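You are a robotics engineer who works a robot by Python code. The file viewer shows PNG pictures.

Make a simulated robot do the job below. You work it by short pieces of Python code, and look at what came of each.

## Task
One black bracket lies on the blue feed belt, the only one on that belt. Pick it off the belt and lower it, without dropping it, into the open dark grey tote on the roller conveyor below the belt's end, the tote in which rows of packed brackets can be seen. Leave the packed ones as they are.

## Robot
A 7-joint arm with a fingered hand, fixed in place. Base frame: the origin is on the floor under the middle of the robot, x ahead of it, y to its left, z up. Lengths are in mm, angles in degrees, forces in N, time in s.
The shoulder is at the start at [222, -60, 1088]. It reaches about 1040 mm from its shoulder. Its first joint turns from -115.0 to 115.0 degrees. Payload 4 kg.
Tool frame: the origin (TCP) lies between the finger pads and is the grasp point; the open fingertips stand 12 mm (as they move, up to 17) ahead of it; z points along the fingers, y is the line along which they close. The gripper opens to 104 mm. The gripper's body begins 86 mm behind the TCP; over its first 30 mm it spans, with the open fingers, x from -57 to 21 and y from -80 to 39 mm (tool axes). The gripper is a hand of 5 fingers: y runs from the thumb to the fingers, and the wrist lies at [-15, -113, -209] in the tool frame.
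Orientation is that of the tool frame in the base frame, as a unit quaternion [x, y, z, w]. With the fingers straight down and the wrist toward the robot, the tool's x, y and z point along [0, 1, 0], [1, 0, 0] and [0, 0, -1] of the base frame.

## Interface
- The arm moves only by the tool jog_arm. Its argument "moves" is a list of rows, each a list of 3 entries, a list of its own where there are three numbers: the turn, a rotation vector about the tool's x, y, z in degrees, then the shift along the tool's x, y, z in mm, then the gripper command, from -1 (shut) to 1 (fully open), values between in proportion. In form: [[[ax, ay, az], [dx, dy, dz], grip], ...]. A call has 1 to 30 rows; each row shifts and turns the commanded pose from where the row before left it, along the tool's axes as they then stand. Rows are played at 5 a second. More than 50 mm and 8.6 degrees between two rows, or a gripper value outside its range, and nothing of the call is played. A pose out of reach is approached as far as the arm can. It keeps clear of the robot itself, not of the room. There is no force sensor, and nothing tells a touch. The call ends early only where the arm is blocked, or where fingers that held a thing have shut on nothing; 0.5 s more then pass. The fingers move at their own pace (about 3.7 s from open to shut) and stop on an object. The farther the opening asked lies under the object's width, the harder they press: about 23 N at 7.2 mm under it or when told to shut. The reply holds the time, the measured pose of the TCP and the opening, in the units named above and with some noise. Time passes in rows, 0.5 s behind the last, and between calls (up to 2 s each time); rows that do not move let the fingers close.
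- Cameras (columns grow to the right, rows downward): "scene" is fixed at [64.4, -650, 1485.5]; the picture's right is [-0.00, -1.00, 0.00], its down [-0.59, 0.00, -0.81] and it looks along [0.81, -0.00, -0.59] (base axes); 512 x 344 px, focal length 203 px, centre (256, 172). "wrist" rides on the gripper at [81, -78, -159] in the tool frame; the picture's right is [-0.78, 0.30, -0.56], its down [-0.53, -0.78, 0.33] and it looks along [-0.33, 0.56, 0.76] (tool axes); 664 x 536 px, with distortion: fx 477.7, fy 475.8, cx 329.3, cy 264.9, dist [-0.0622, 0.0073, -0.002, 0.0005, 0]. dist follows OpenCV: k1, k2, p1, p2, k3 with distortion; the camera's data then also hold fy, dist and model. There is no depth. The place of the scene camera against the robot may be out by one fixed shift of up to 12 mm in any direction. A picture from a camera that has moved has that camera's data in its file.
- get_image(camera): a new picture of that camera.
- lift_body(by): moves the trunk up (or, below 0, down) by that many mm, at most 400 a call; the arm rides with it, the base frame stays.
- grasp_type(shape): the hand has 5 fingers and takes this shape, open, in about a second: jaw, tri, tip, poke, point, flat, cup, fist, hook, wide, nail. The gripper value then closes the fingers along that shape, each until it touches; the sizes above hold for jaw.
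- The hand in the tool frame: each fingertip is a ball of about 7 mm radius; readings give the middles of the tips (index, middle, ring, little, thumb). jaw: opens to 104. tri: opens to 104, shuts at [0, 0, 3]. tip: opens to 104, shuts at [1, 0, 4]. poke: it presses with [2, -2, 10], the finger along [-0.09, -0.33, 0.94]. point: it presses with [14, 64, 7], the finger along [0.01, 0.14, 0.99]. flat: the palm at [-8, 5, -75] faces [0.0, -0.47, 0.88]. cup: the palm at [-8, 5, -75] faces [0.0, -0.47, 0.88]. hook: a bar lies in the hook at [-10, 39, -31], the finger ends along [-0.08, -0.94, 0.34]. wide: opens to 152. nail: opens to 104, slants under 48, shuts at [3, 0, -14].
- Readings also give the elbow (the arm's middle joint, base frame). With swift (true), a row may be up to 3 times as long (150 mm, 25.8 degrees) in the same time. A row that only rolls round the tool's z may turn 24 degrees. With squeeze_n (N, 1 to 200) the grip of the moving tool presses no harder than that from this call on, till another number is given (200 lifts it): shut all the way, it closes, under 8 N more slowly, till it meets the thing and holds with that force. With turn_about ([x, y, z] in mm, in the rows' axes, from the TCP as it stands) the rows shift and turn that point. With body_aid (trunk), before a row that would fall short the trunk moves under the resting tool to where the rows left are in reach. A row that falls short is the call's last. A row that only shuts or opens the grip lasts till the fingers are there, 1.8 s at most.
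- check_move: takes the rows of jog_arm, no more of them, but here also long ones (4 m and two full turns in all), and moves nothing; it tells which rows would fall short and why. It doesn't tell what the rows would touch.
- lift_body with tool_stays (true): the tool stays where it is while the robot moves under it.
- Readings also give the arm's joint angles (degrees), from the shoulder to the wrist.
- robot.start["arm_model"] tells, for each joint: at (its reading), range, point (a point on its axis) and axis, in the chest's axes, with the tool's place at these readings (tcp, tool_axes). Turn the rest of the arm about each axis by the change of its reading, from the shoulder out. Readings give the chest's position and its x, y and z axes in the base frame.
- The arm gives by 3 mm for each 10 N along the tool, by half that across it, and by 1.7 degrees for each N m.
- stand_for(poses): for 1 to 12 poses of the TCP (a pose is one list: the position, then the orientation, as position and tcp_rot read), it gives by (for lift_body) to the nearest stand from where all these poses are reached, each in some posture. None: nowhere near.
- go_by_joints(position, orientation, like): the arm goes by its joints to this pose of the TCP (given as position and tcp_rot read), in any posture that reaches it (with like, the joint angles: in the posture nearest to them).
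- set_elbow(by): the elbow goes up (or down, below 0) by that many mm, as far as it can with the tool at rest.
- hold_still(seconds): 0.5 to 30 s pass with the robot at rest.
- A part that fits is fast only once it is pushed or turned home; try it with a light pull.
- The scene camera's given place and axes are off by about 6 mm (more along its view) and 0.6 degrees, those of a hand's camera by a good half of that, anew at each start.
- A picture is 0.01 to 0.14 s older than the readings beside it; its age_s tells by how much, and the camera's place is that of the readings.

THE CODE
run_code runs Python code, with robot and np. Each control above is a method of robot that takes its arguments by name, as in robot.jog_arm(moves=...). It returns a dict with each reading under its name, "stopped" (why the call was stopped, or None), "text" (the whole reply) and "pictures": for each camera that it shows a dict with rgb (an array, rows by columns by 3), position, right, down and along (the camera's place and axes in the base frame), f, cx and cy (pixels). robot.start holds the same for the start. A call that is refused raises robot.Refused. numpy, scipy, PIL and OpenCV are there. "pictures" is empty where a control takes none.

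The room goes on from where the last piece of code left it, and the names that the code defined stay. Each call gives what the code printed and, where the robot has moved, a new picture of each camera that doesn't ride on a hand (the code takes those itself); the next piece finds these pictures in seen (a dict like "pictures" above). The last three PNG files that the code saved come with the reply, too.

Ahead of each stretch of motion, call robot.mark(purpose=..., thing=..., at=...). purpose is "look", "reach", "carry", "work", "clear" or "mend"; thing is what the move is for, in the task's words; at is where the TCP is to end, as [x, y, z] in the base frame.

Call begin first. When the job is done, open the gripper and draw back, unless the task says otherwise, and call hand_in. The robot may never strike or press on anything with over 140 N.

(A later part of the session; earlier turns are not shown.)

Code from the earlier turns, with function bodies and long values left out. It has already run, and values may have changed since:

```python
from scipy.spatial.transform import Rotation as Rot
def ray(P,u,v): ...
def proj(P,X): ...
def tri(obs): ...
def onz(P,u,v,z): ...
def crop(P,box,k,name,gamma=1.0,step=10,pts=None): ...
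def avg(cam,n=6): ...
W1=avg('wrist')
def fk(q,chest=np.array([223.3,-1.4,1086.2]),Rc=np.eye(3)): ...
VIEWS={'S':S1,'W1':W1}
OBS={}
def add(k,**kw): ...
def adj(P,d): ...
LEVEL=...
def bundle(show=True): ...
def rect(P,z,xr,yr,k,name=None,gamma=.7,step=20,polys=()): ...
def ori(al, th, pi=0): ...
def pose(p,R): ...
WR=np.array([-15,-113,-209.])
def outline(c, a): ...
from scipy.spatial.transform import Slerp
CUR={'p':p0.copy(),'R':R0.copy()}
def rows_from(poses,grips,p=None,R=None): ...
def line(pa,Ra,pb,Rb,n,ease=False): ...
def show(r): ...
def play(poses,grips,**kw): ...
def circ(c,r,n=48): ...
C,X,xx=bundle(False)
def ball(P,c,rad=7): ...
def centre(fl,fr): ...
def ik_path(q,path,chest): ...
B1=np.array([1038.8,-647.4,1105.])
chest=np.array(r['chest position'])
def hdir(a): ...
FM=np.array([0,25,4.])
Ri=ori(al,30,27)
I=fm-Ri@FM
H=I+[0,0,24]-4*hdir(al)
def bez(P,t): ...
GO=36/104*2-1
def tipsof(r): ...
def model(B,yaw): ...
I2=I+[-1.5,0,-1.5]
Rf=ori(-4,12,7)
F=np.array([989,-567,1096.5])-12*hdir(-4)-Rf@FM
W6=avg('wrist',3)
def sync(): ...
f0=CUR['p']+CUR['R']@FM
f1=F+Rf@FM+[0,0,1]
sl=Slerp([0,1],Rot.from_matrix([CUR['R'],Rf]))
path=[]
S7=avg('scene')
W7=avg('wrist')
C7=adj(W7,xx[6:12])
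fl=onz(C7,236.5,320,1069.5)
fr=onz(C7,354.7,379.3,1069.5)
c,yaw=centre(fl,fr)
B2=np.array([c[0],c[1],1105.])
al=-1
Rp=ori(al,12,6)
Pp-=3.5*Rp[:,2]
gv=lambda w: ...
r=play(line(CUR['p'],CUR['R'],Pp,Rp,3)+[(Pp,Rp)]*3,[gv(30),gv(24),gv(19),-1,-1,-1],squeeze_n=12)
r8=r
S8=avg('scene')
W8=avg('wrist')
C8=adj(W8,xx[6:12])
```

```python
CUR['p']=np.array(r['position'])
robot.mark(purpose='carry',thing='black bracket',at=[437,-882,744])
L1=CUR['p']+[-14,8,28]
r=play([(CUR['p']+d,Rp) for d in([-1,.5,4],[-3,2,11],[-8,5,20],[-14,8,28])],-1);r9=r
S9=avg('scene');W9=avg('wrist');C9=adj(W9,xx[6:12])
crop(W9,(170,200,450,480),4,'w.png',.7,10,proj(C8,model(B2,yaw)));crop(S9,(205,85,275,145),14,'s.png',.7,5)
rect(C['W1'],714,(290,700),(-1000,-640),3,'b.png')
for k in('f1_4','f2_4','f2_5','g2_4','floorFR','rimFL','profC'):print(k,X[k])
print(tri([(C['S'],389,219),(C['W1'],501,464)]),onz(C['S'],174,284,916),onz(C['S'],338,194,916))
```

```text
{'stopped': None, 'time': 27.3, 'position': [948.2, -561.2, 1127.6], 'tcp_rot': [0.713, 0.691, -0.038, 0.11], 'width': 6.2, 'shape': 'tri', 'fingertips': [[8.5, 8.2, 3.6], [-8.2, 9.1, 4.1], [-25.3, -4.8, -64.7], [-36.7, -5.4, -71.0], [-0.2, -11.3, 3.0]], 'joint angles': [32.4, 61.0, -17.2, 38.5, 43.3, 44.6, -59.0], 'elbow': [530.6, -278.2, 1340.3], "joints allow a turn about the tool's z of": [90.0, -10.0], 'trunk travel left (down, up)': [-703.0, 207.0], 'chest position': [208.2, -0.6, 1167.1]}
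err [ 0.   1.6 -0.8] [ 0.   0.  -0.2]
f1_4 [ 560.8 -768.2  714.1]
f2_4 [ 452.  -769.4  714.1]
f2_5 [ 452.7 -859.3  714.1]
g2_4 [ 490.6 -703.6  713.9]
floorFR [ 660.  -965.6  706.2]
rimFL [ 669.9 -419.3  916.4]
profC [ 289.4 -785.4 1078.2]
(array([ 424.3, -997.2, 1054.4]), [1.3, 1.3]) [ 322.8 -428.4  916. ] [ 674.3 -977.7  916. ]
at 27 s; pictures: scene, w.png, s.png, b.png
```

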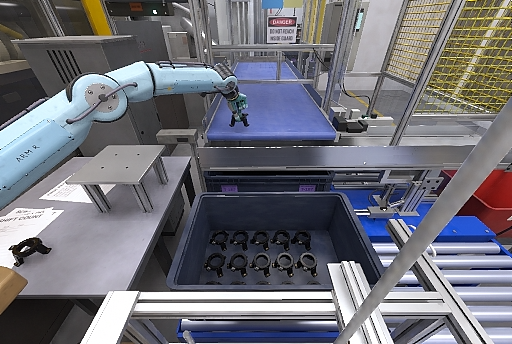

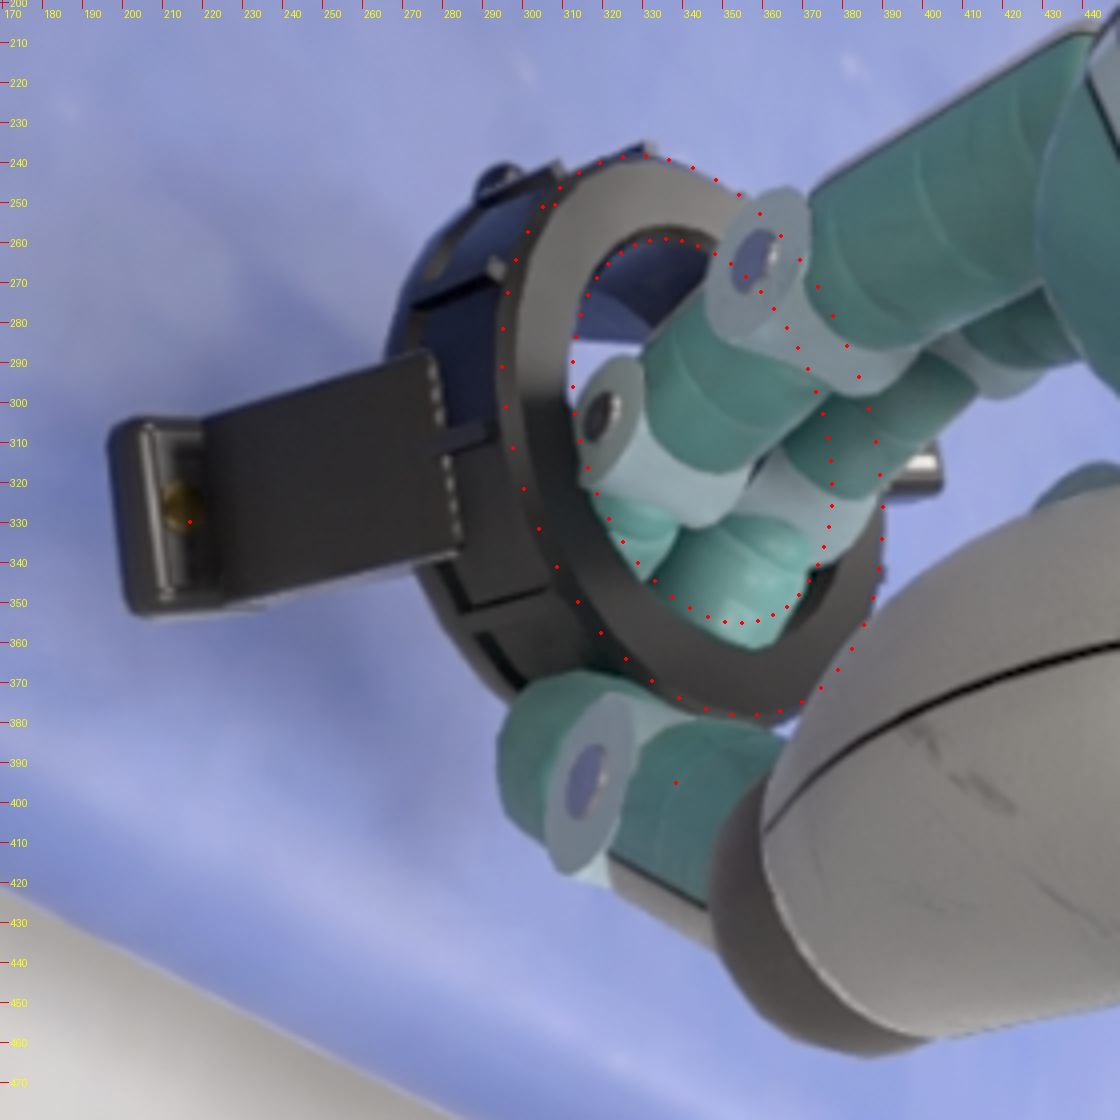

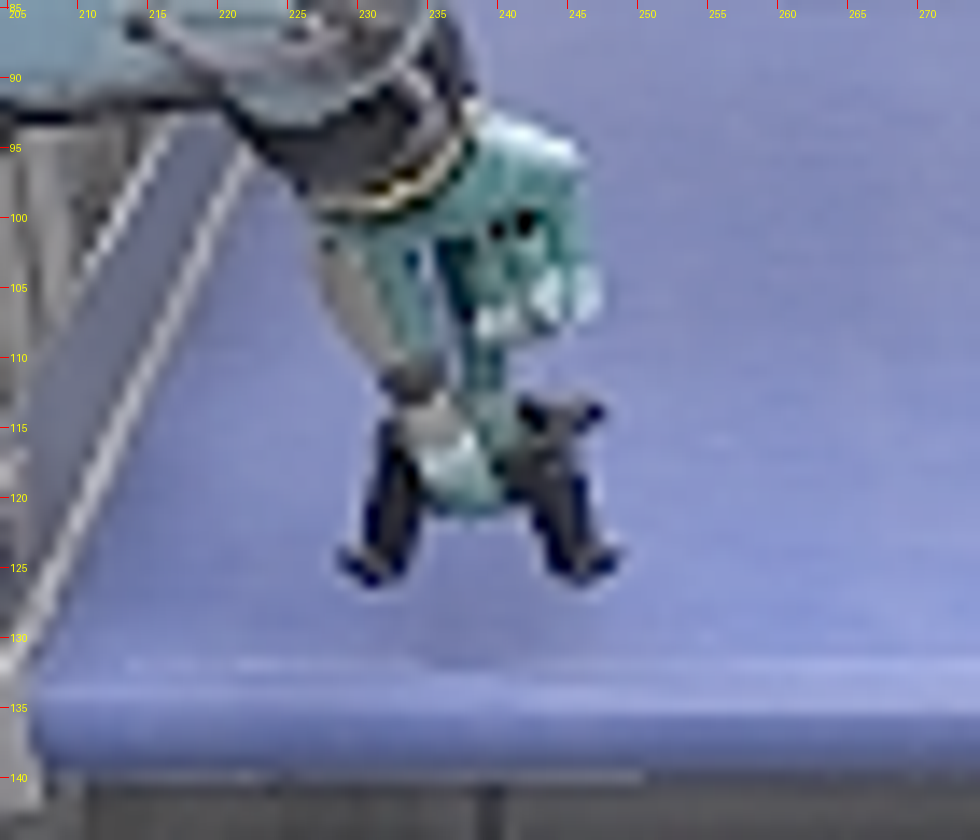

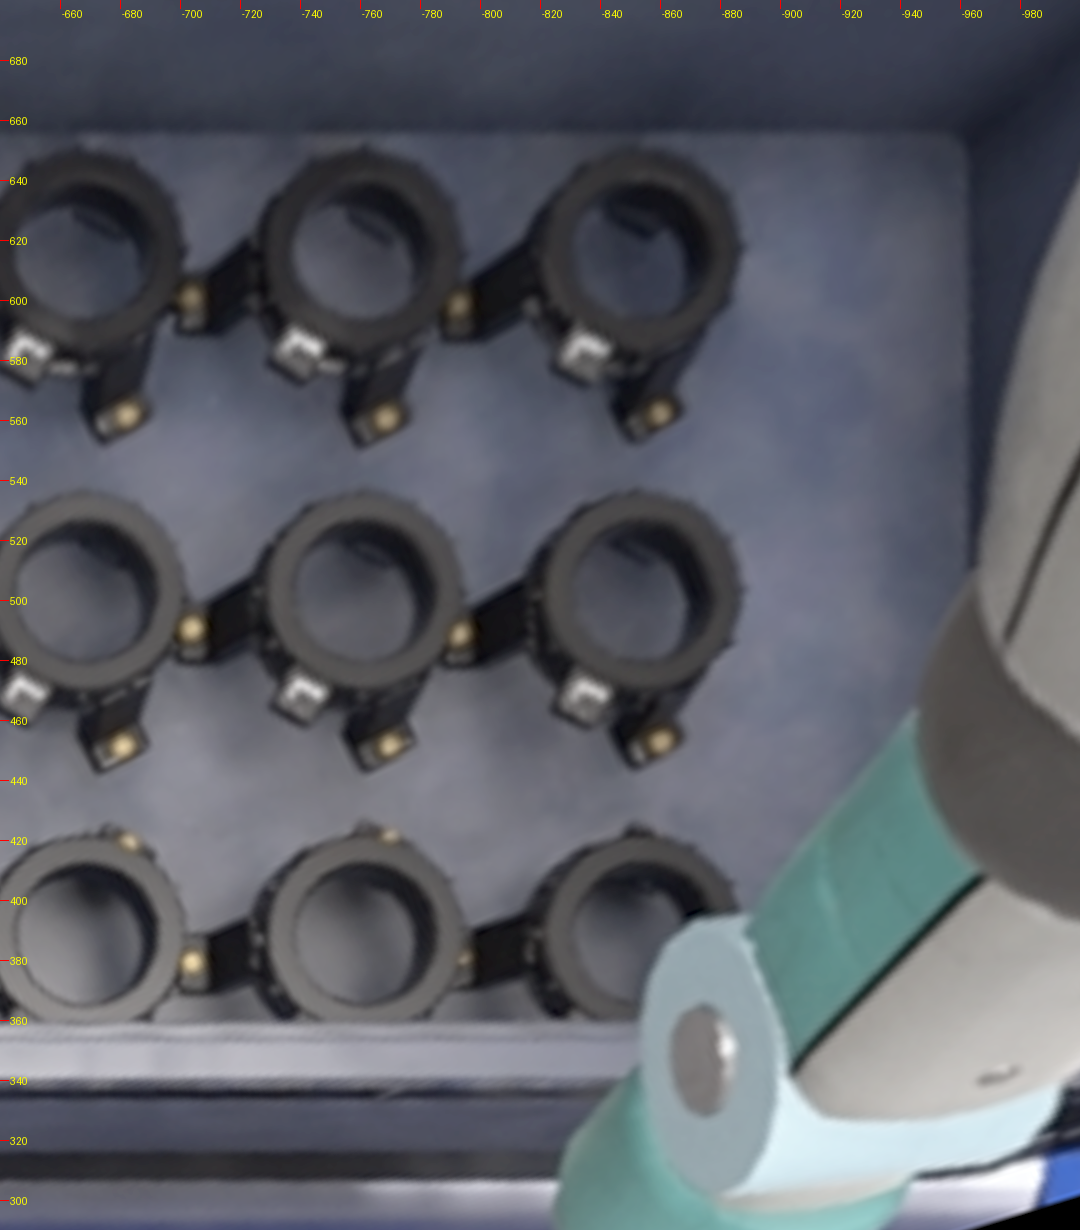

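```python
Rt=ori(-94,12,6);A=np.array([438,-877,840.])
ctrl=[CUR['p'],[790,-570,1185],[520,-760,1190],[440,-872,1090],A]
tt=np.linspace(0,1,400);pp=np.array([bez(ctrl,t) for t in tt]);sL=np.r_[0,np.cumsum(np.linalg.norm(np.diff(pp,axis=0),axis=1))]
N=30;v=np.minimum(1,np.minimum((np.arange(N)+1)/5,(N-np.arange(N))/7));ss=np.cumsum(v)/v.sum()
path=[]
for s in ss:
    p=np.array([np.interp(s*sL[-1],sL,pp[:,i]) for i in range(3)]);u=np.clip(s/.78,0,1);u=3*u*u-2*u**3
    path.append((p,ori(-1-93*u,12,6)))
Q=ik_path(r['joint angles'],path,chest)
for (p,R),q in list(zip(path,Q))[2::3]: print(p,round(np.linalg.norm(p+R@WR-chest-[0,-59,0])),q.round(),fk(q,chest)[2][3])
print(sL[-1],robot.check_move(moves=rows_from(path[1::2]+[(np.array([437,-884,740.]),Rt)],-1))['text'])
```

```text
[ 911.8 -567.5 1139.8] 761 [ 34.  55. -15.  49.  45.  41. -64.] [ 509.1 -272.5 1380.6]
[ 827.8 -594.1 1156.8] 713 [ 35.  45. -17.  67.  47.  34. -67.] [ 466.5 -257.6 1442.2]
[ 741.4 -635.9 1162.9] 676 [ 34.  40. -25.  77.  46.  27. -57.] [ 447.8 -239.1 1470.5]
[ 659.3 -685.7 1156.8] 662 [ 28.  42. -41.  81.  44.  24. -38.] [ 465.7 -226.8 1462.7]
[ 583.  -740.2 1135.5] 671 [ 26.  51. -55.  79.  43.  28. -19.] [ 500.8 -241.4 1417.7]
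[ 516.7 -794.9 1093. ] 694 [ 31.  62. -63.  72.  44.  33.  -3.] [ 516.5 -286.8 1353.4]
[ 468.7 -840.7 1024.1] 716 [ 38.  71. -64.  66.  45.  33.   5.] [ 506.1 -337.3 1291.3]
[ 444.5 -868.   935.5] 731 [ 43.  78. -60.  61.  48.  28.   5.] [ 488.8 -372.4 1234.9]
[ 438.6 -875.9  867.5] 743 [ 46.  85. -60.  57.  49.  26.   8.] [ 479.5 -386.9 1187.3]
[ 438. -877.  840.] 748 [ 46.  87. -60.  55.  49.  25.   9.] [ 475.8 -390.5 1166.9]
802.4599640843235 every row is in reach
fingertips at the last pose, as now bent (base frame): [[444.0, -891.0, 734.0], [428.0, -891.0, 738.0], [427.0, -869.0, 807.0], [416.0, -868.0, 815.0], [437.0, -872.0, 735.0]]
at 27 s; pictures: scene
```

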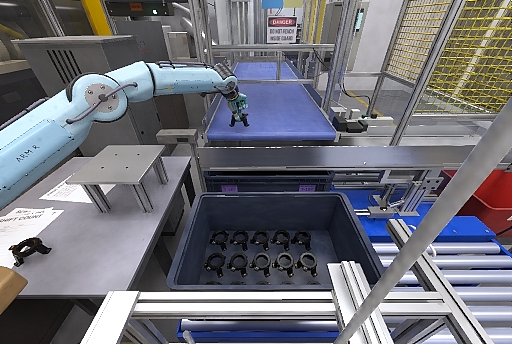

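```python
robot.mark(purpose='carry',thing='black bracket',at=[437,-882,744])
r=play(path,-1);r10=r
S10=avg('scene');W10=avg('wrist');C10=adj(W10,xx[6:12])
fk_={f'{i}_{j}_{a}':np.array([x,y,714.])+44.2*hdir(a) for i,x in((1,599.5),(2,490.3),(3,381)) for j,y in((4,-747.5),(5,-837)) for a in(90,-30,-150)}
crop(W10,(0,0,664,536),2,'w.png',.6,20,proj(C10,list(fk_.values())+[[x,-965.6,706] for x in range(330,661,15)]))
crop(S10,(120,100,420,344),5,'s.png',.8,20)
```

```text
{'stopped': None, 'time': 33.8, 'position': [437.7, -875.1, 839.8], 'tcp_rot': [0.992, -0.042, -0.106, 0.048], 'width': 6.5, 'shape': 'tri', 'fingertips': [[8.5, 8.2, 3.6], [-9.1, 8.8, 3.3], [-25.4, -3.8, -64.6], [-36.7, -5.4, -71.0], [-0.2, -11.3, 3.0]], 'joint angles': [45.8, 86.6, -58.7, 56.3, 48.7, 23.9, 9.2], 'elbow': [477.5, -385.8, 1173.2], "joints allow a turn about the tool's z of": [40.0, -80.0], 'trunk travel left (down, up)': [-703.0, 207.0], 'chest position': [208.1, -2.0, 1168.2]}
err [-0.3  1.9 -0.2] [ 0.  -0.  -0.2]
at 34 s; pictures: scene, w.png, s.png
```

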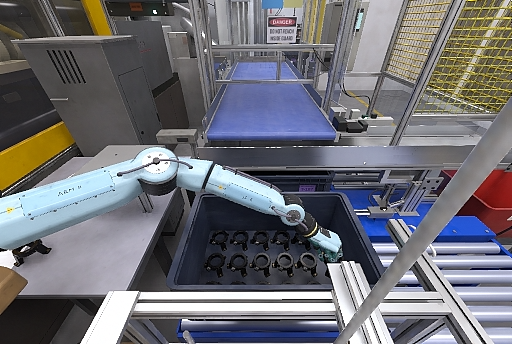

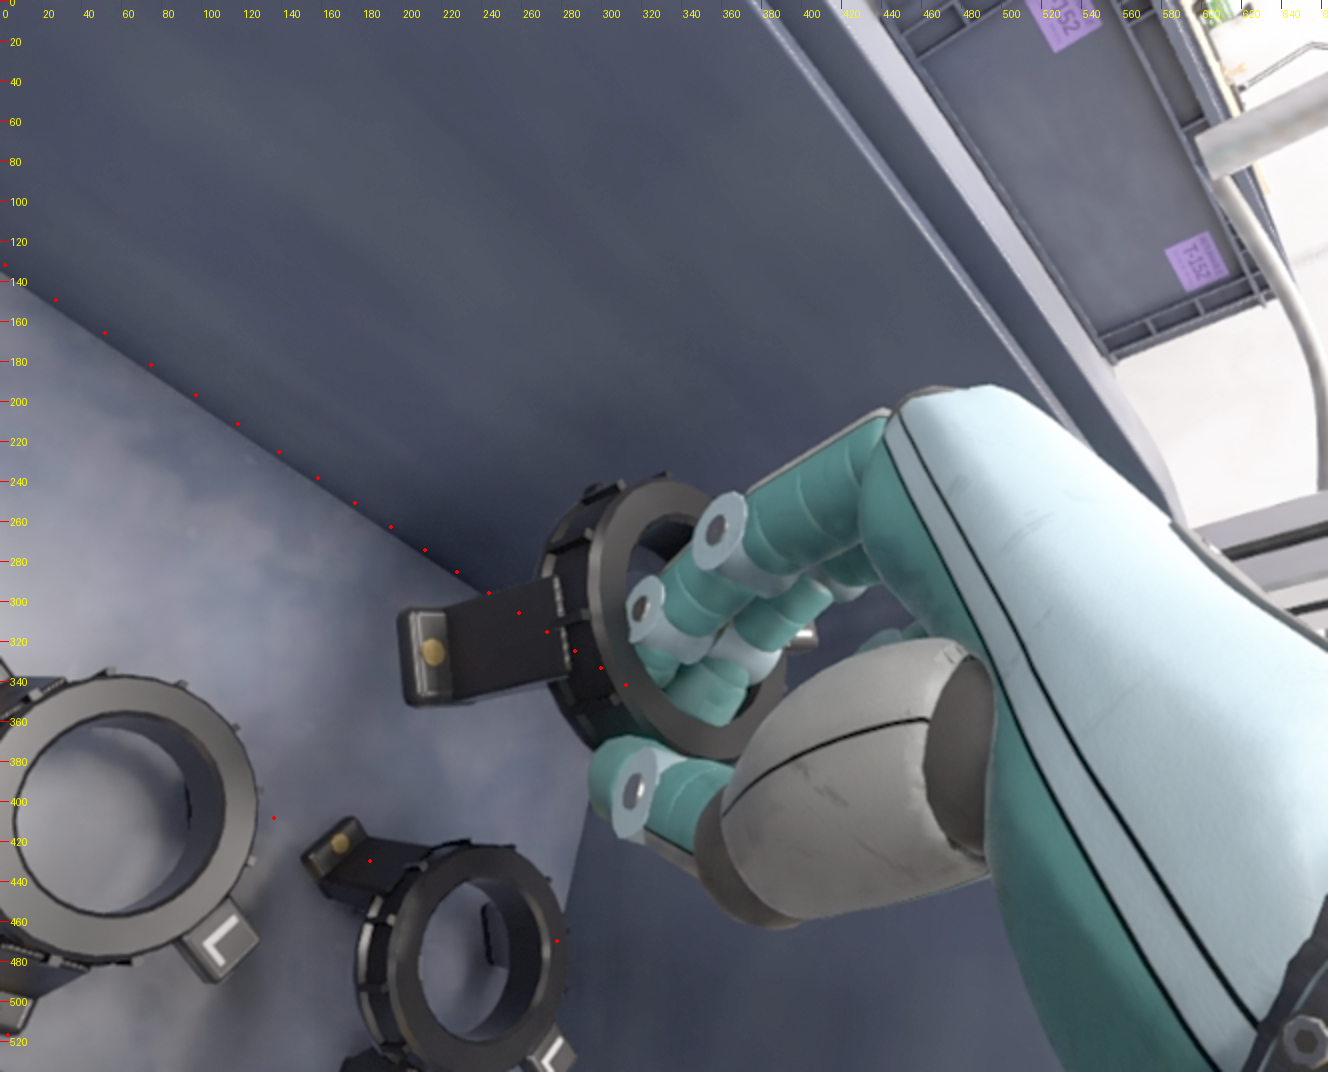

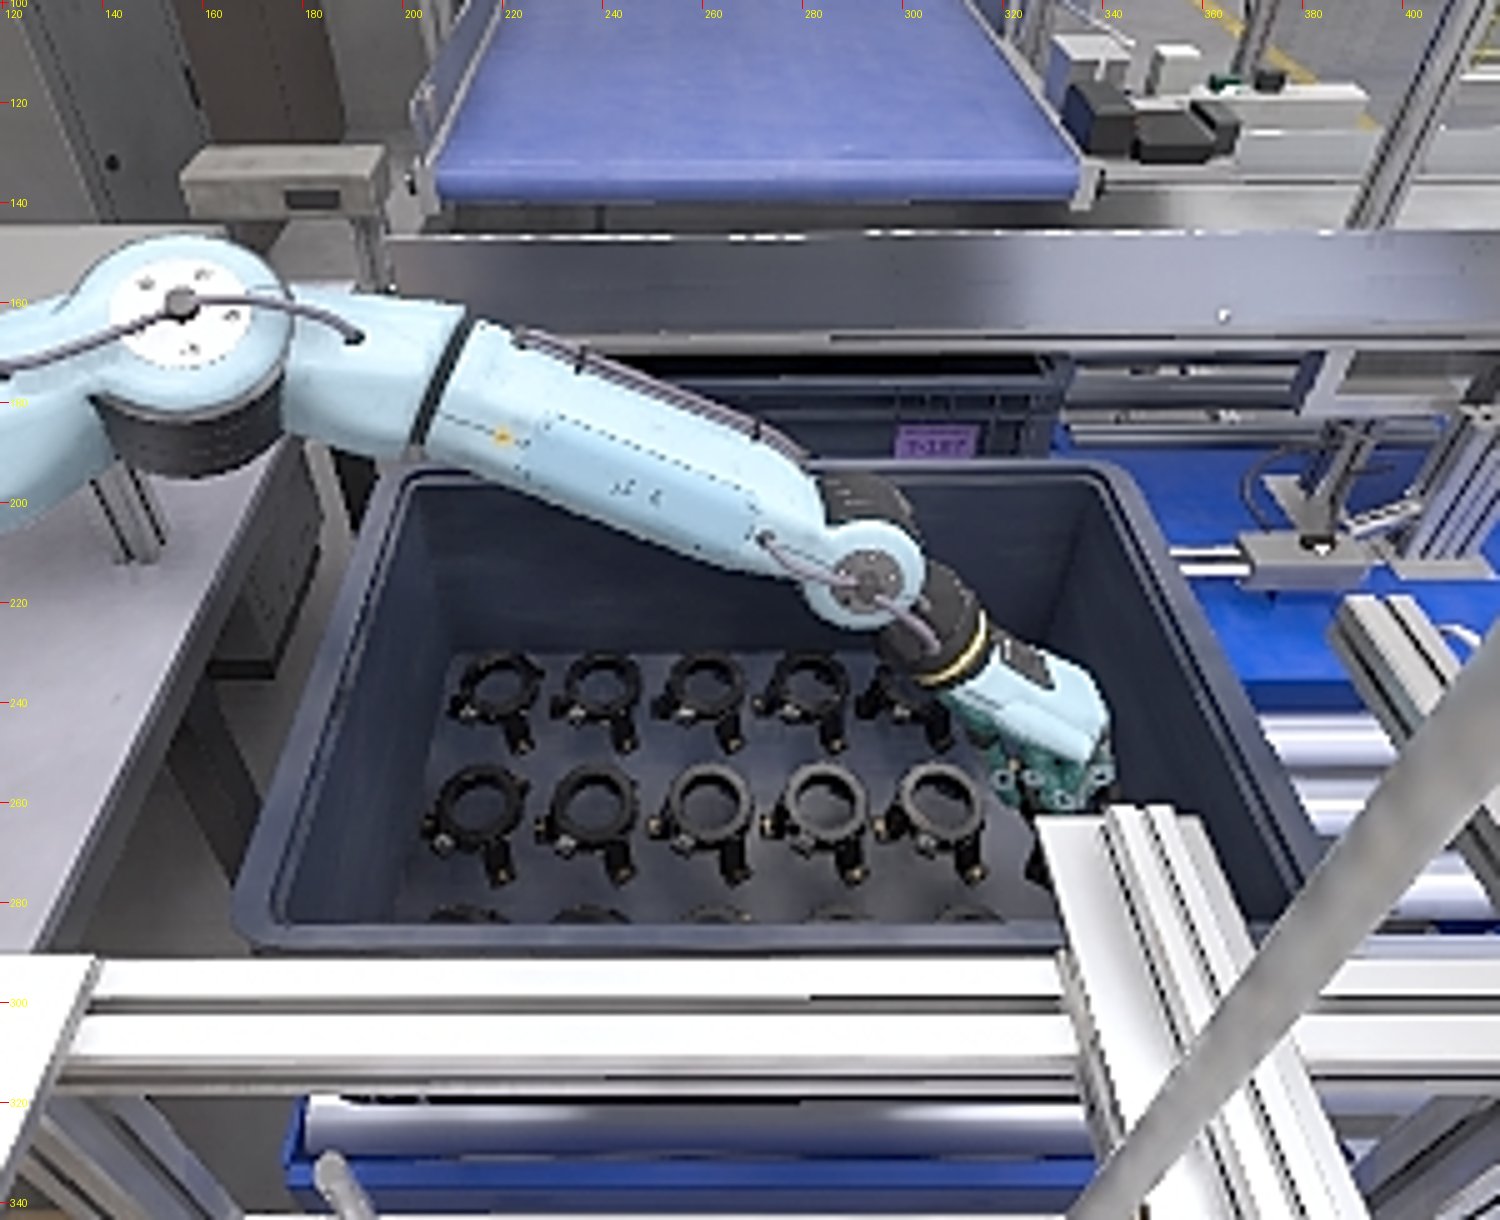

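```python
crop(W10,(0,310,310,536),5,'a.png',.55,10)
crop(W1,(255,370,345,470),12,'b.png',.55,5)
rect(C10,746,(320,560),(-1000,-770),5,'c.png',.55,10)
```

```text
at 34 s; pictures: a.png, b.png, c.png
```

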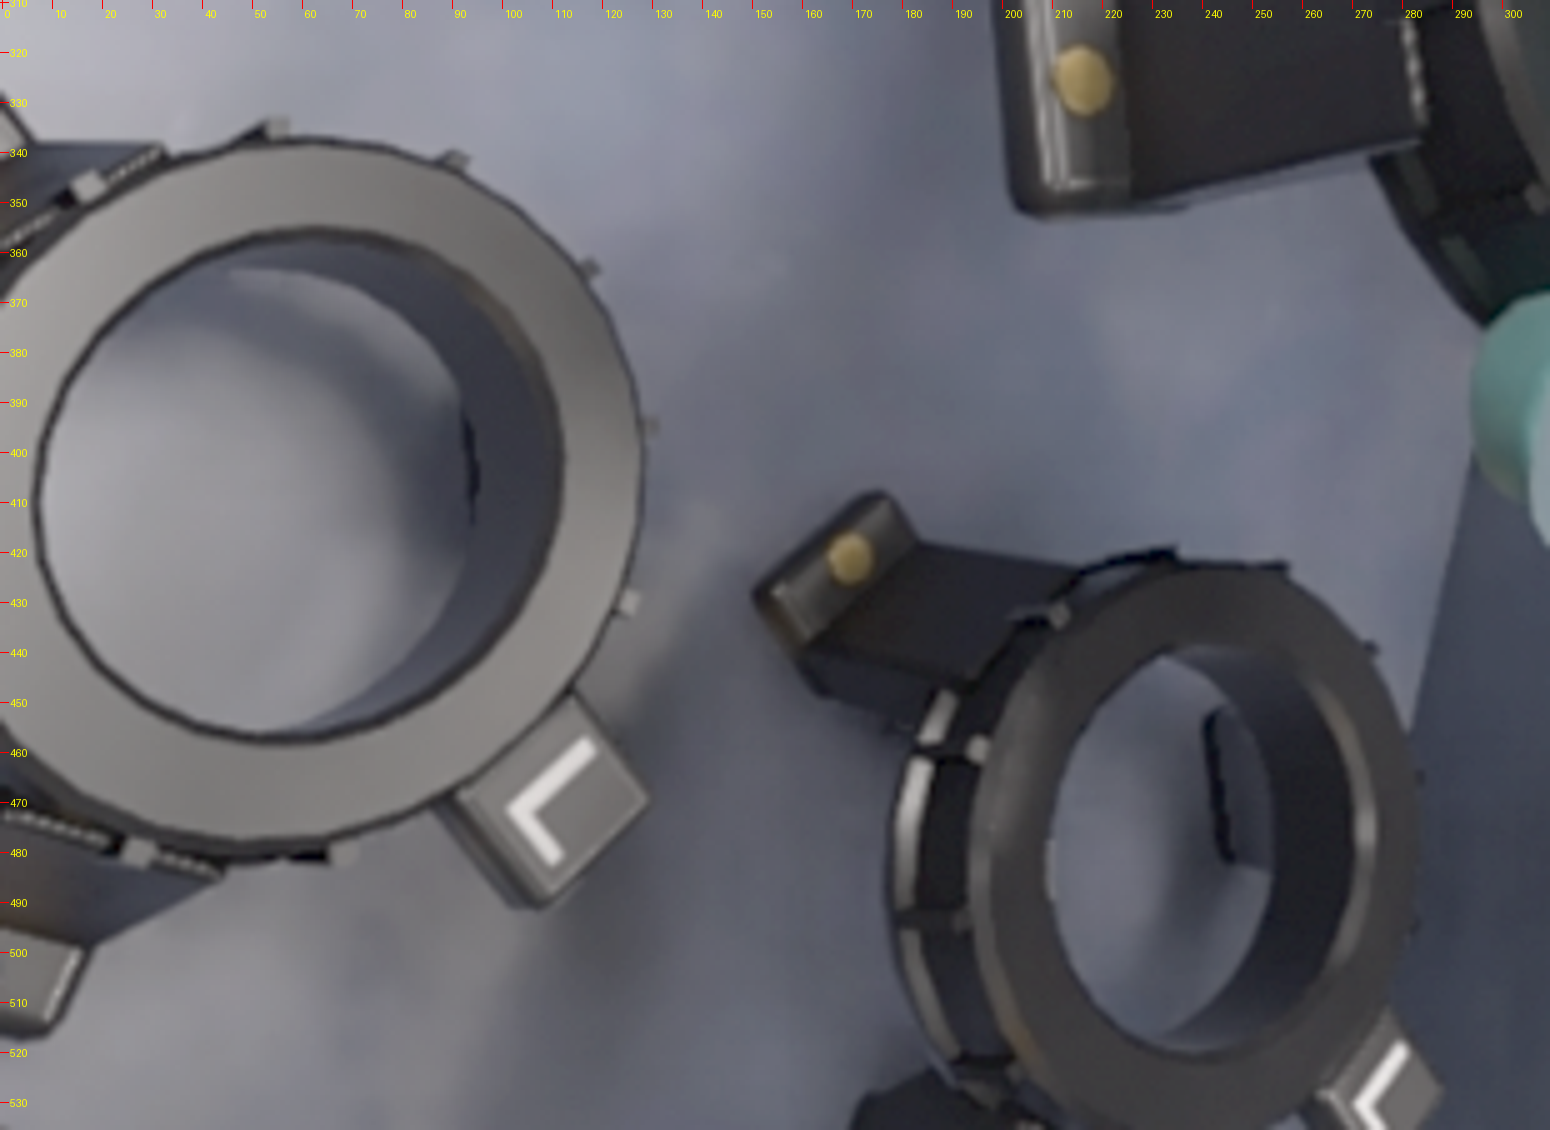

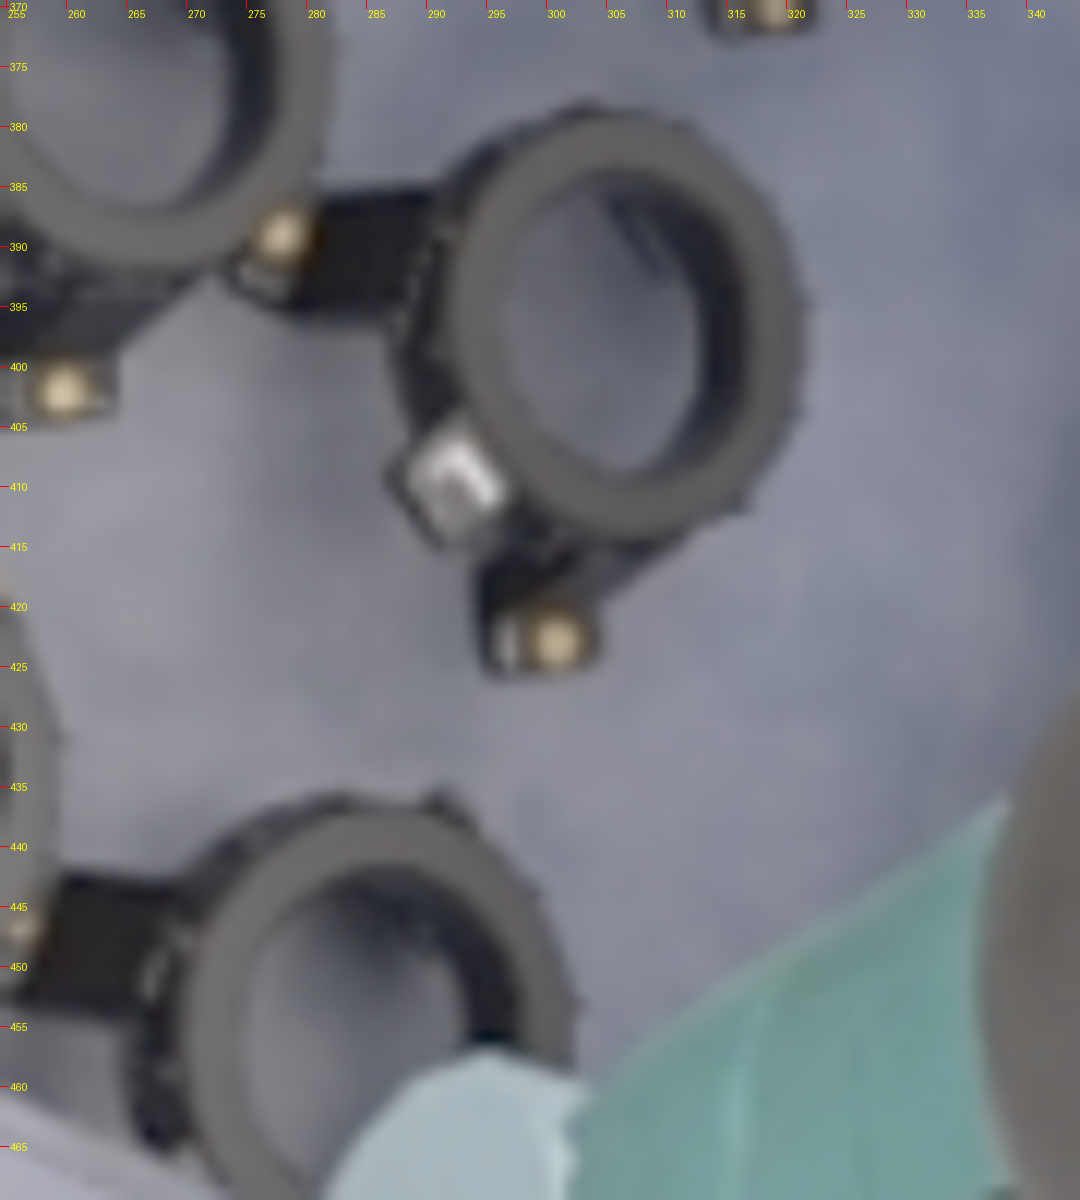

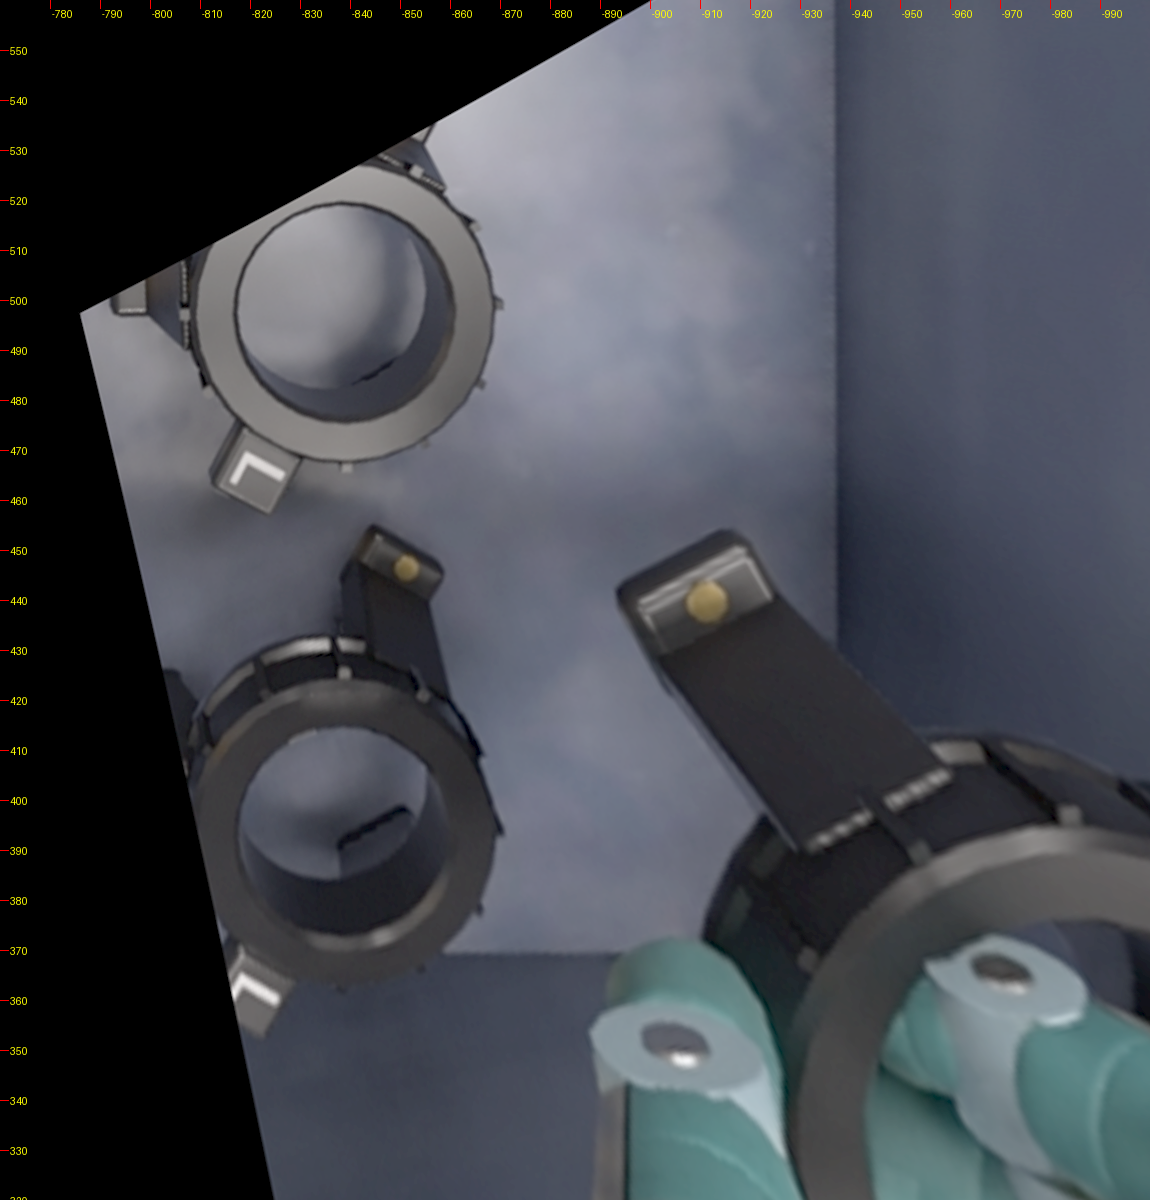

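```python
VIEWS['W10']=W10
add('r2_5',W1=(306.5,396.3),W10=tuple(proj(C10,[497.7,-839,746])[0]))
add('r3_5',W1=(286.2,455.6),W10=tuple(proj(C10,[392.7,-839,746])[0]))
add('clip2_5',W1=(292.6,409.3),W10=(110.5,469.5))
OBS['r2_5'].pop('S');LEVEL[0]=['r2_5','r3_5']
for k in ['r1_1','r1_3','r1_5','r2_1','r2_3','ring','clip']:OBS.pop(k)
C,X,xx2=bundle(False);print(xx2[:12].round(2).tolist())
for k in('footL','footR','r2_5','r3_5','clip2_5','f2_5','g2_4','f1_4','f2_4','floorFR'):print(k,X[k],[round(float(np.linalg.norm(proj(C[v],X[k])[0]-uv)),1) for v,uv in OBS[k].items()])
zt=X['r2_5'][2];Cc=C['W10']
for h in(26,28,30,32,34,36):
    f=onz(Cc,169.5,421,zt-h)-X['r3_5'];g=onz(C['W1'],300.8,423,zt-h)-X['r2_5'];print(h,f,np.hypot(*f[:2]).round(1),g,np.hypot(*g[:2]).round(1),onz(Cc,*proj(C10,[450,-937.3,746])[0],zt-h-7))
R8=Rot.from_quat(r8['tcp_rot']).as_matrix();Bt=R8.T@(np.array([988,-571.5,1105])-r8['position']);R10=Rot.from_quat(r10['tcp_rot']).as_matrix()
print(Bt,R10@Bt,R10@Bt+r10['position'])
```

```text
[-6.35, 8.37, 8.56, -0.24, -0.02, -0.12, 0.09, -2.99, -6.79, 0.33, -0.04, -0.01]
footL [ 969.4 -565.6 1068.7] [0.6, 0.4, 0.1, 0.1]
footR [ 969.3 -643.9 1069.6] [0.2, 0.6, 0.3, 0.2]
r2_5 [ 495.  -842.   735.2] [0.4, 0.1]
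r3_5 [ 384.9 -842.1  734.9] [0.2, 0.1]
clip2_5 [ 461.7 -823.3  735.3] [0.3, 0.1]
f2_5 [ 453.  -858.5  713.5] [0.3, 0.4]
g2_4 [ 491.  -702.8  713.3] [0.1, 0.1]
f1_4 [ 561.2 -767.4  713.5] [0.2, 0.2]
f2_4 [ 452.4 -768.6  713.5] [0.2, 0.2]
floorFR [ 660.2 -964.7  705.7] [0.7, 0.8]
26 [ 43.5 -20.1 -25.7] 47.9 [-40.4 -19.4 -26. ] 44.8 [ 428.9 -966.5  702.2]
28 [ 42.5 -20.6 -27.7] 47.2 [-39.8 -20.5 -28. ] 44.7 [ 428.  -967.9  700.2]
30 [ 41.5 -21.2 -29.7] 46.6 [-39.1 -21.5 -30. ] 44.7 [ 427.  -969.2  698.2]
32 [ 40.4 -21.7 -31.7] 45.9 [-38.5 -22.5 -32. ] 44.6 [ 426.  -970.5  696.2]
34 [ 39.4 -22.3 -33.7] 45.3 [-37.9 -23.5 -34. ] 44.6 [ 425.  -971.8  694.2]
36 [ 38.4 -22.8 -35.7] 44.7 [-37.3 -24.5 -36. ] 44.6 [ 424.  -973.1  692.2]
[-0.6 26.1 -1.8] [ -2.1 -25.7   4.6] [ 435.6 -900.8  844.4]
at 34 s; pictures: none, as the robot has not moved
```

```python
xx=xx2
CUR['p']=np.array(r['position']);T1=np.array([442.1,-889,736.])
robot.mark(purpose='carry',thing='black bracket',at=[442,-889,730])
path=[]
for s in(.08,.22,.38,.53,.66,.77,.86,.93,.975,1):
    p=CUR['p']+(T1-CUR['p'])*min(1,s/.53);p[2]=CUR['p'][2]+(T1[2]-CUR['p'][2])*s;path.append((p,Rt))
r=play(path,-1);r11=r
W11=avg('wrist');C11=adj(W11,xx[6:12])
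pts=np.vstack([model(X['r2_5'],90),model(X['r3_5'],90),[[x,-972,693.5] for x in range(340,520,15)]])
crop(W11,(0,130,480,536),3,'w.png',.55,20,proj(C11,pts))
```

```text
{'stopped': None, 'time': 36.4, 'position': [441.3, -889.0, 736.1], 'tcp_rot': [0.992, -0.042, -0.106, 0.048], 'width': 6.5, 'shape': 'tri', 'fingertips': [[8.5, 8.2, 3.6], [-9.1, 8.8, 3.3], [-25.4, -3.8, -64.6], [-36.7, -5.4, -71.0], [-0.2, -11.3, 3.0]], 'joint angles': [51.8, 100.5, -64.9, 37.6, 45.9, 26.8, 24.2], 'elbow': [438.5, -406.1, 1071.6], "joints allow a turn about the tool's z of": [10.0, -50.0], 'trunk travel left (down, up)': [-703.0, 207.0], 'chest position': [208.1, -2.0, 1168.2]}
err [-0.8  0.   0.1] [ 0.  -0.  -0.2]
at 36 s; pictures: scene, w.png
```

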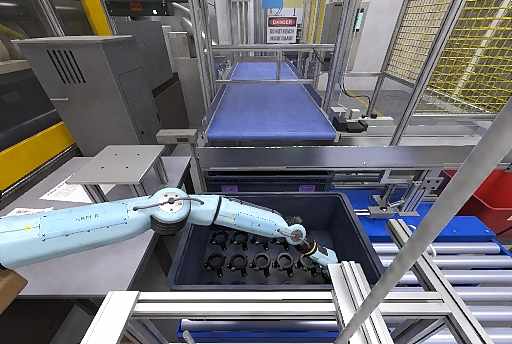

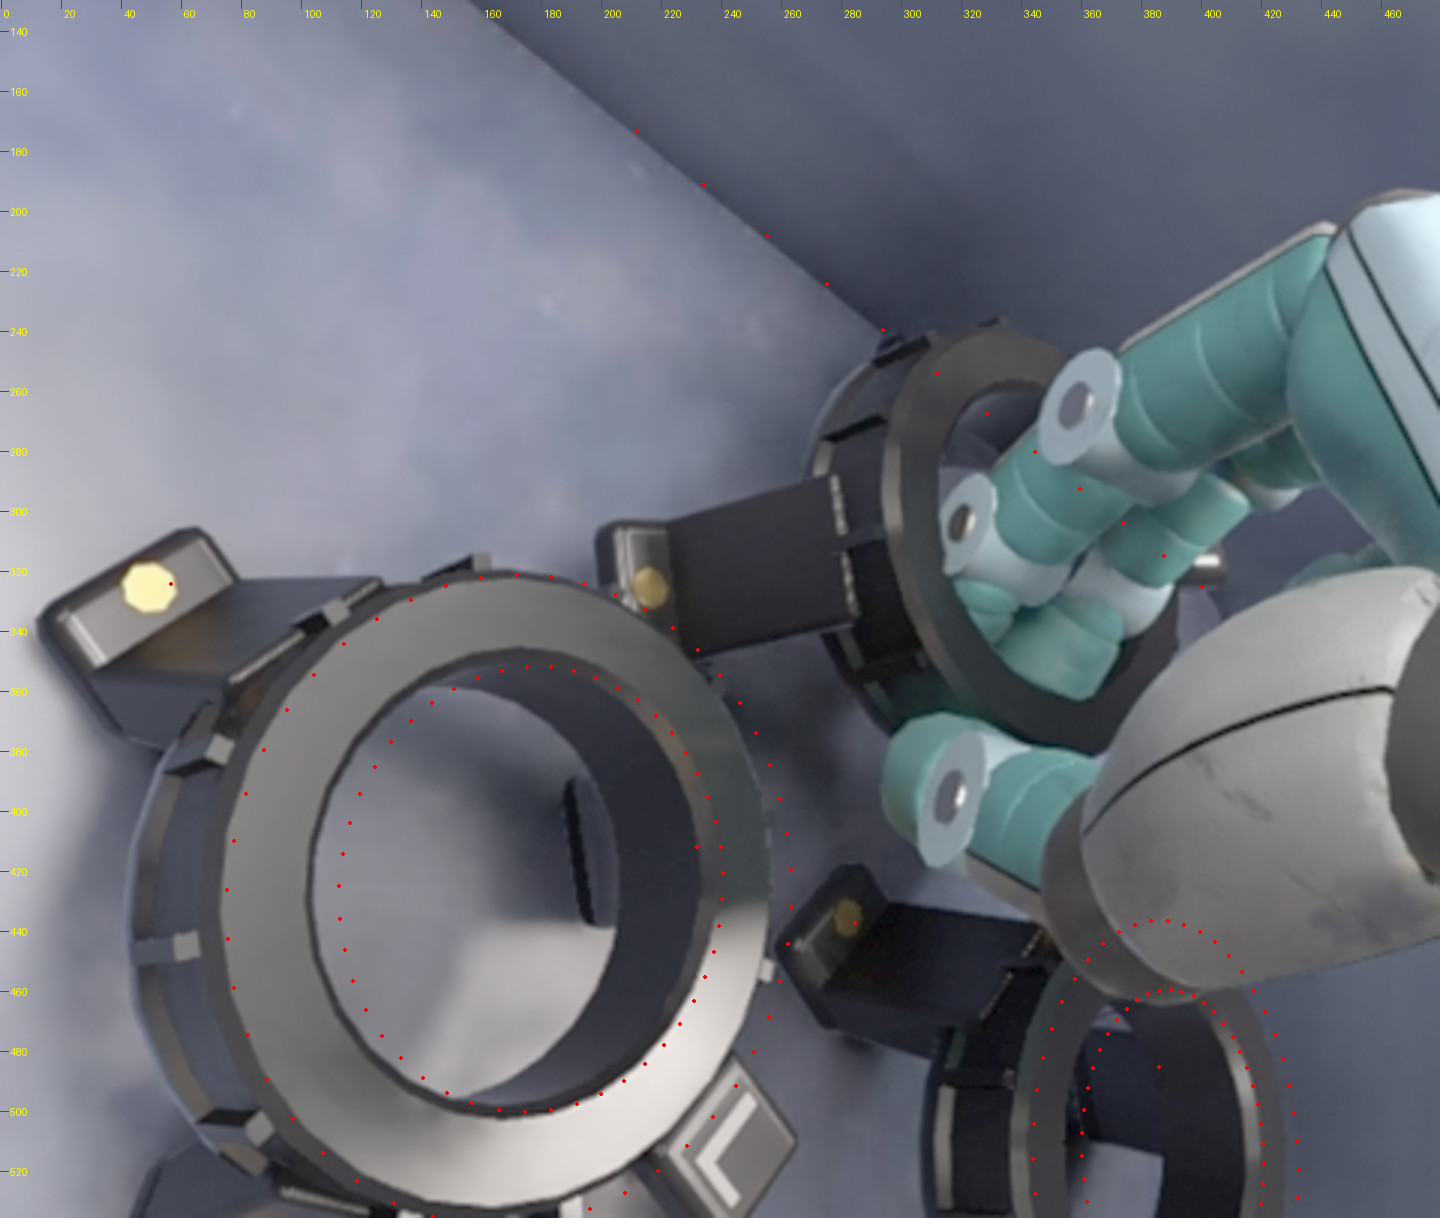

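```python
ft,e=tri([(C['W10'],169.5,421),(C11,282,435)]);print(ft,e,tri([(C['W10'],129.3,469.3),(C11,265,509.5)]))
zT=ft[2]+(1100.4-1069.2);print(zT)
assert 725<zT<734
CUR['p']=np.array(r['position']);T2=np.array([441.5,-889,zT-1.5])
r=play(line(CUR['p'],Rt,T2,Rt,4),-1);r12=r
W12=avg('wrist');C12=adj(W12,xx[6:12])
crop(W12,(150,190,450,490),4,'w.png',.55,20);crop(W11,(150,190,450,490),4,'a.png',.55,20)
```

```text
[ 420.  -867.2  692.4] [0.4, 0.4] (array([ 449.7, -827.5,  728.2]), [0.3, 0.3])
723.5637613811695
Traceback (most recent call last):
  File "code27", line 4, in <module>
    assert 725<zT<734
           ^^^^^^^^^^
AssertionError
at 36 s; pictures: none, as the robot has not moved
```

```python
VIEWS['W11']=W11
add('h3_5',W10=(169.5,421),W11=(282,435));add('clipc',W10=(129.3,469.3),W11=(265,509.5));add('clip2_5',W11=tuple((np.array([220.5,513])+[265,509.5])/2))
add('ribA',W10=(55,335),W11=(160,316.5));add('ribB',W10=(17.3,346.7),W11=(111.3,333.3));add('ribC',W10=(125,430),W11=(254.5,453));add('Lc',W10=(100.7,471.7),W11=(232,515.7))
add('r2_5',W11=tuple(proj(C11,np.mean([onz(C11,*uv,735) for uv in[(102,424),(233,424),(174,345.5),(169,502.5)]],0))[0]));OBS['r2_5'].pop('W11')
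C,X,xx3=bundle(False);print(xx3.round(2)[:12].tolist(),xx3[12+18:12+36].round(2).tolist())
for k in('footL','footR','r2_5','r3_5','clip2_5','h3_5','clipc','ribA','ribB','ribC','Lc'):print(k,X[k],[round(float(np.linalg.norm(proj(C[v],X[k])[0]-uv)),1) for v,uv in OBS[k].items()])
rect(C['W11'],735,(450,540),(-887,-797),10,'a.png',.55,10);rect(C['W3'],1105,(947,1037),(-650,-560),10,'b.png',.55,10)
for z in(692,696,700,704):
    a=onz(C['W11'],49,325,z);b=onz(C['W11'],282,435,z);print(z,a,b,np.linalg.norm(a-b))
```

```text
[-6.0, 8.72, 7.64, -0.26, -0.08, 0.04, 0.43, -2.4, -7.75, 0.33, -0.14, 0.12] [-0.17, -0.35, -0.03, 0.03, -0.02, 0.02, 0.16, 0.33, 0.02, -0.02, 0.01, -0.01, 968.37, -565.6, 1068.88, 968.15, -643.91, 1069.56]
footL [ 968.4 -565.6 1068.9] [0.6, 0.5, 0.1, 0.0]
footR [ 968.1 -643.9 1069.6] [0.2, 0.6, 0.3, 0.2]
r2_5 [ 494.9 -842.2  731.6] [0.4, 0.1]
r3_5 [ 383.8 -842.   732. ] [0.1, 0.0]
clip2_5 [ 461.2 -823.2  731.6] [0.3, 0.1, 0.1]
h3_5 [ 422.7 -865.2  695.8] [0.0, 0.0]
clipc [ 452.2 -826.   731.7] [0.1, 0.1]
ribA [ 512.5 -871.   729. ] [0.4, 0.2]
ribB [ 524.2 -858.8  727.4] [0.1, 0.1]
ribC [ 461.2 -842.7  729.9] [0.2, 0.1]
Lc [ 465.6 -820.8  732.4] [0.1, 0.1]
692 [ 534.7 -864.8  692. ] [ 419.6 -866.6  692. ] 115.13928078163434
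696 [ 535.4 -863.4  696. ] [ 422.8 -865.1  696. ] 112.5759499084935
700 [ 536.1 -862.   700. ] [ 426.1 -863.7  700. ] 110.01261903535253
704 [ 536.9 -860.6  704. ] [ 429.4 -862.2  704. ] 107.44928816221173
at 36 s; pictures: a.png, b.png
```

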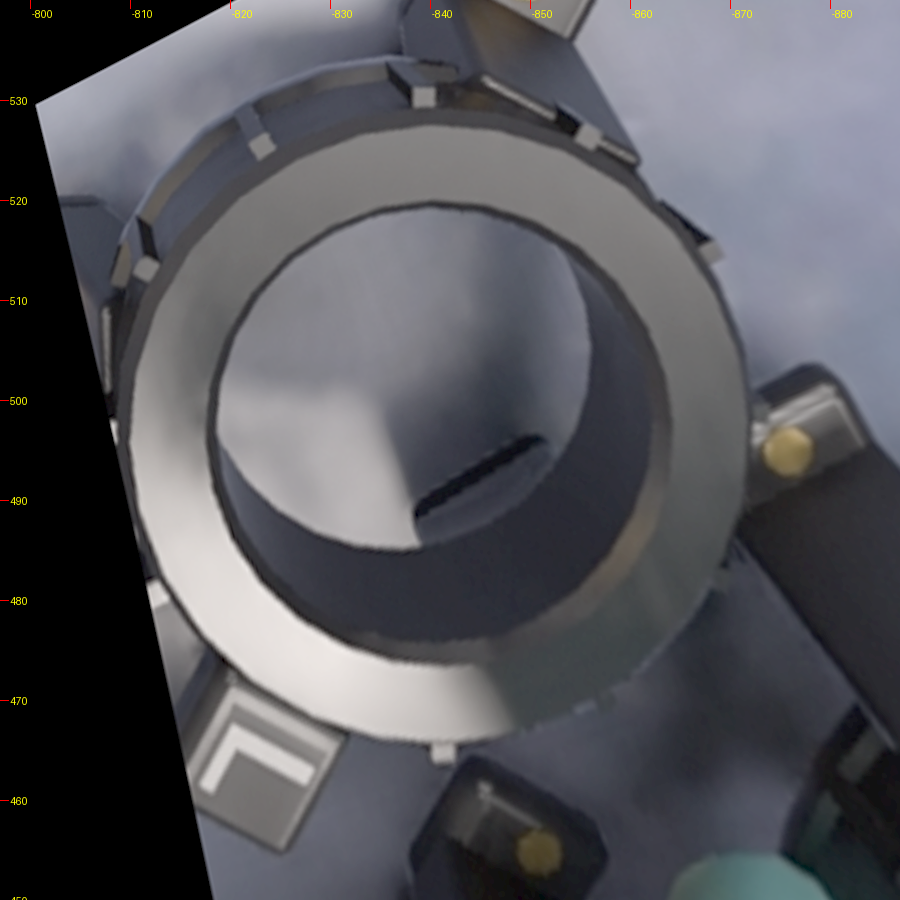

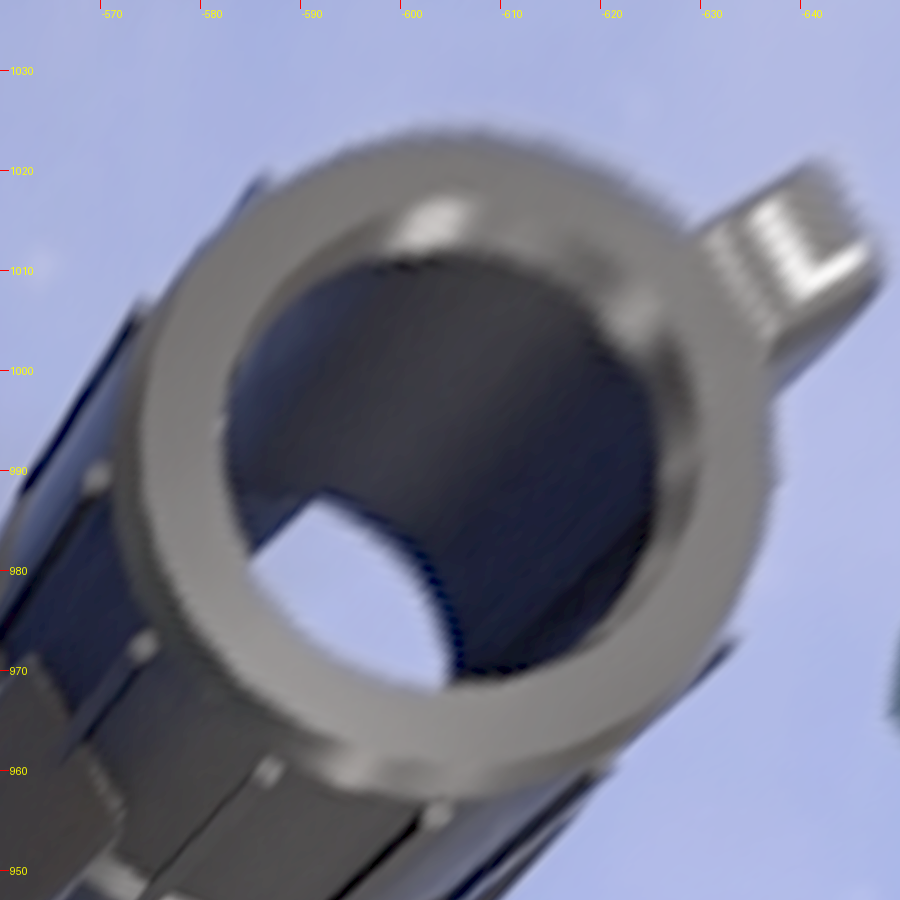

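```python
xx=xx3
CUR['p']=np.array(r['position']);T2=np.array([441.5,-889,725.3])
robot.mark(purpose='carry',thing='black bracket',at=T2.tolist())
r=play(line(CUR['p'],Rt,T2,Rt,5),-1);r12=r
W12=avg('wrist');C12=adj(W12,xx[6:12])
crop(W12,(150,190,450,490),4,'w.png',.55,20)
D=dict(W12);D['rgb']=np.stack([W11['rgb'][...,1],W12['rgb'][...,1],W12['rgb'][...,1]],-1);crop(D,(180,210,430,410),6,'a.png',.55,20)
```

```text
{'stopped': None, 'time': 38.5, 'position': [442.5, -889.2, 723.8], 'tcp_rot': [0.992, -0.042, -0.106, 0.048], 'width': 5.9, 'shape': 'tri', 'fingertips': [[8.8, 6.9, 4.0], [-9.1, 8.8, 3.3], [-25.4, -3.8, -64.6], [-36.7, -5.4, -71.0], [-1.0, -11.5, 1.9]], 'joint angles': [52.9, 102.2, -66.3, 34.6, 45.2, 27.6, 26.7], 'elbow': [427.4, -407.2, 1061.8], "joints allow a turn about the tool's z of": [10.0, -50.0], 'trunk travel left (down, up)': [-703.0, 207.0], 'chest position': [208.1, -2.1, 1168.2]}
err [ 1.  -0.2 -1.5] [ 0.  -0.  -0.2]
at 38 s; pictures: scene, w.png, a.png
```

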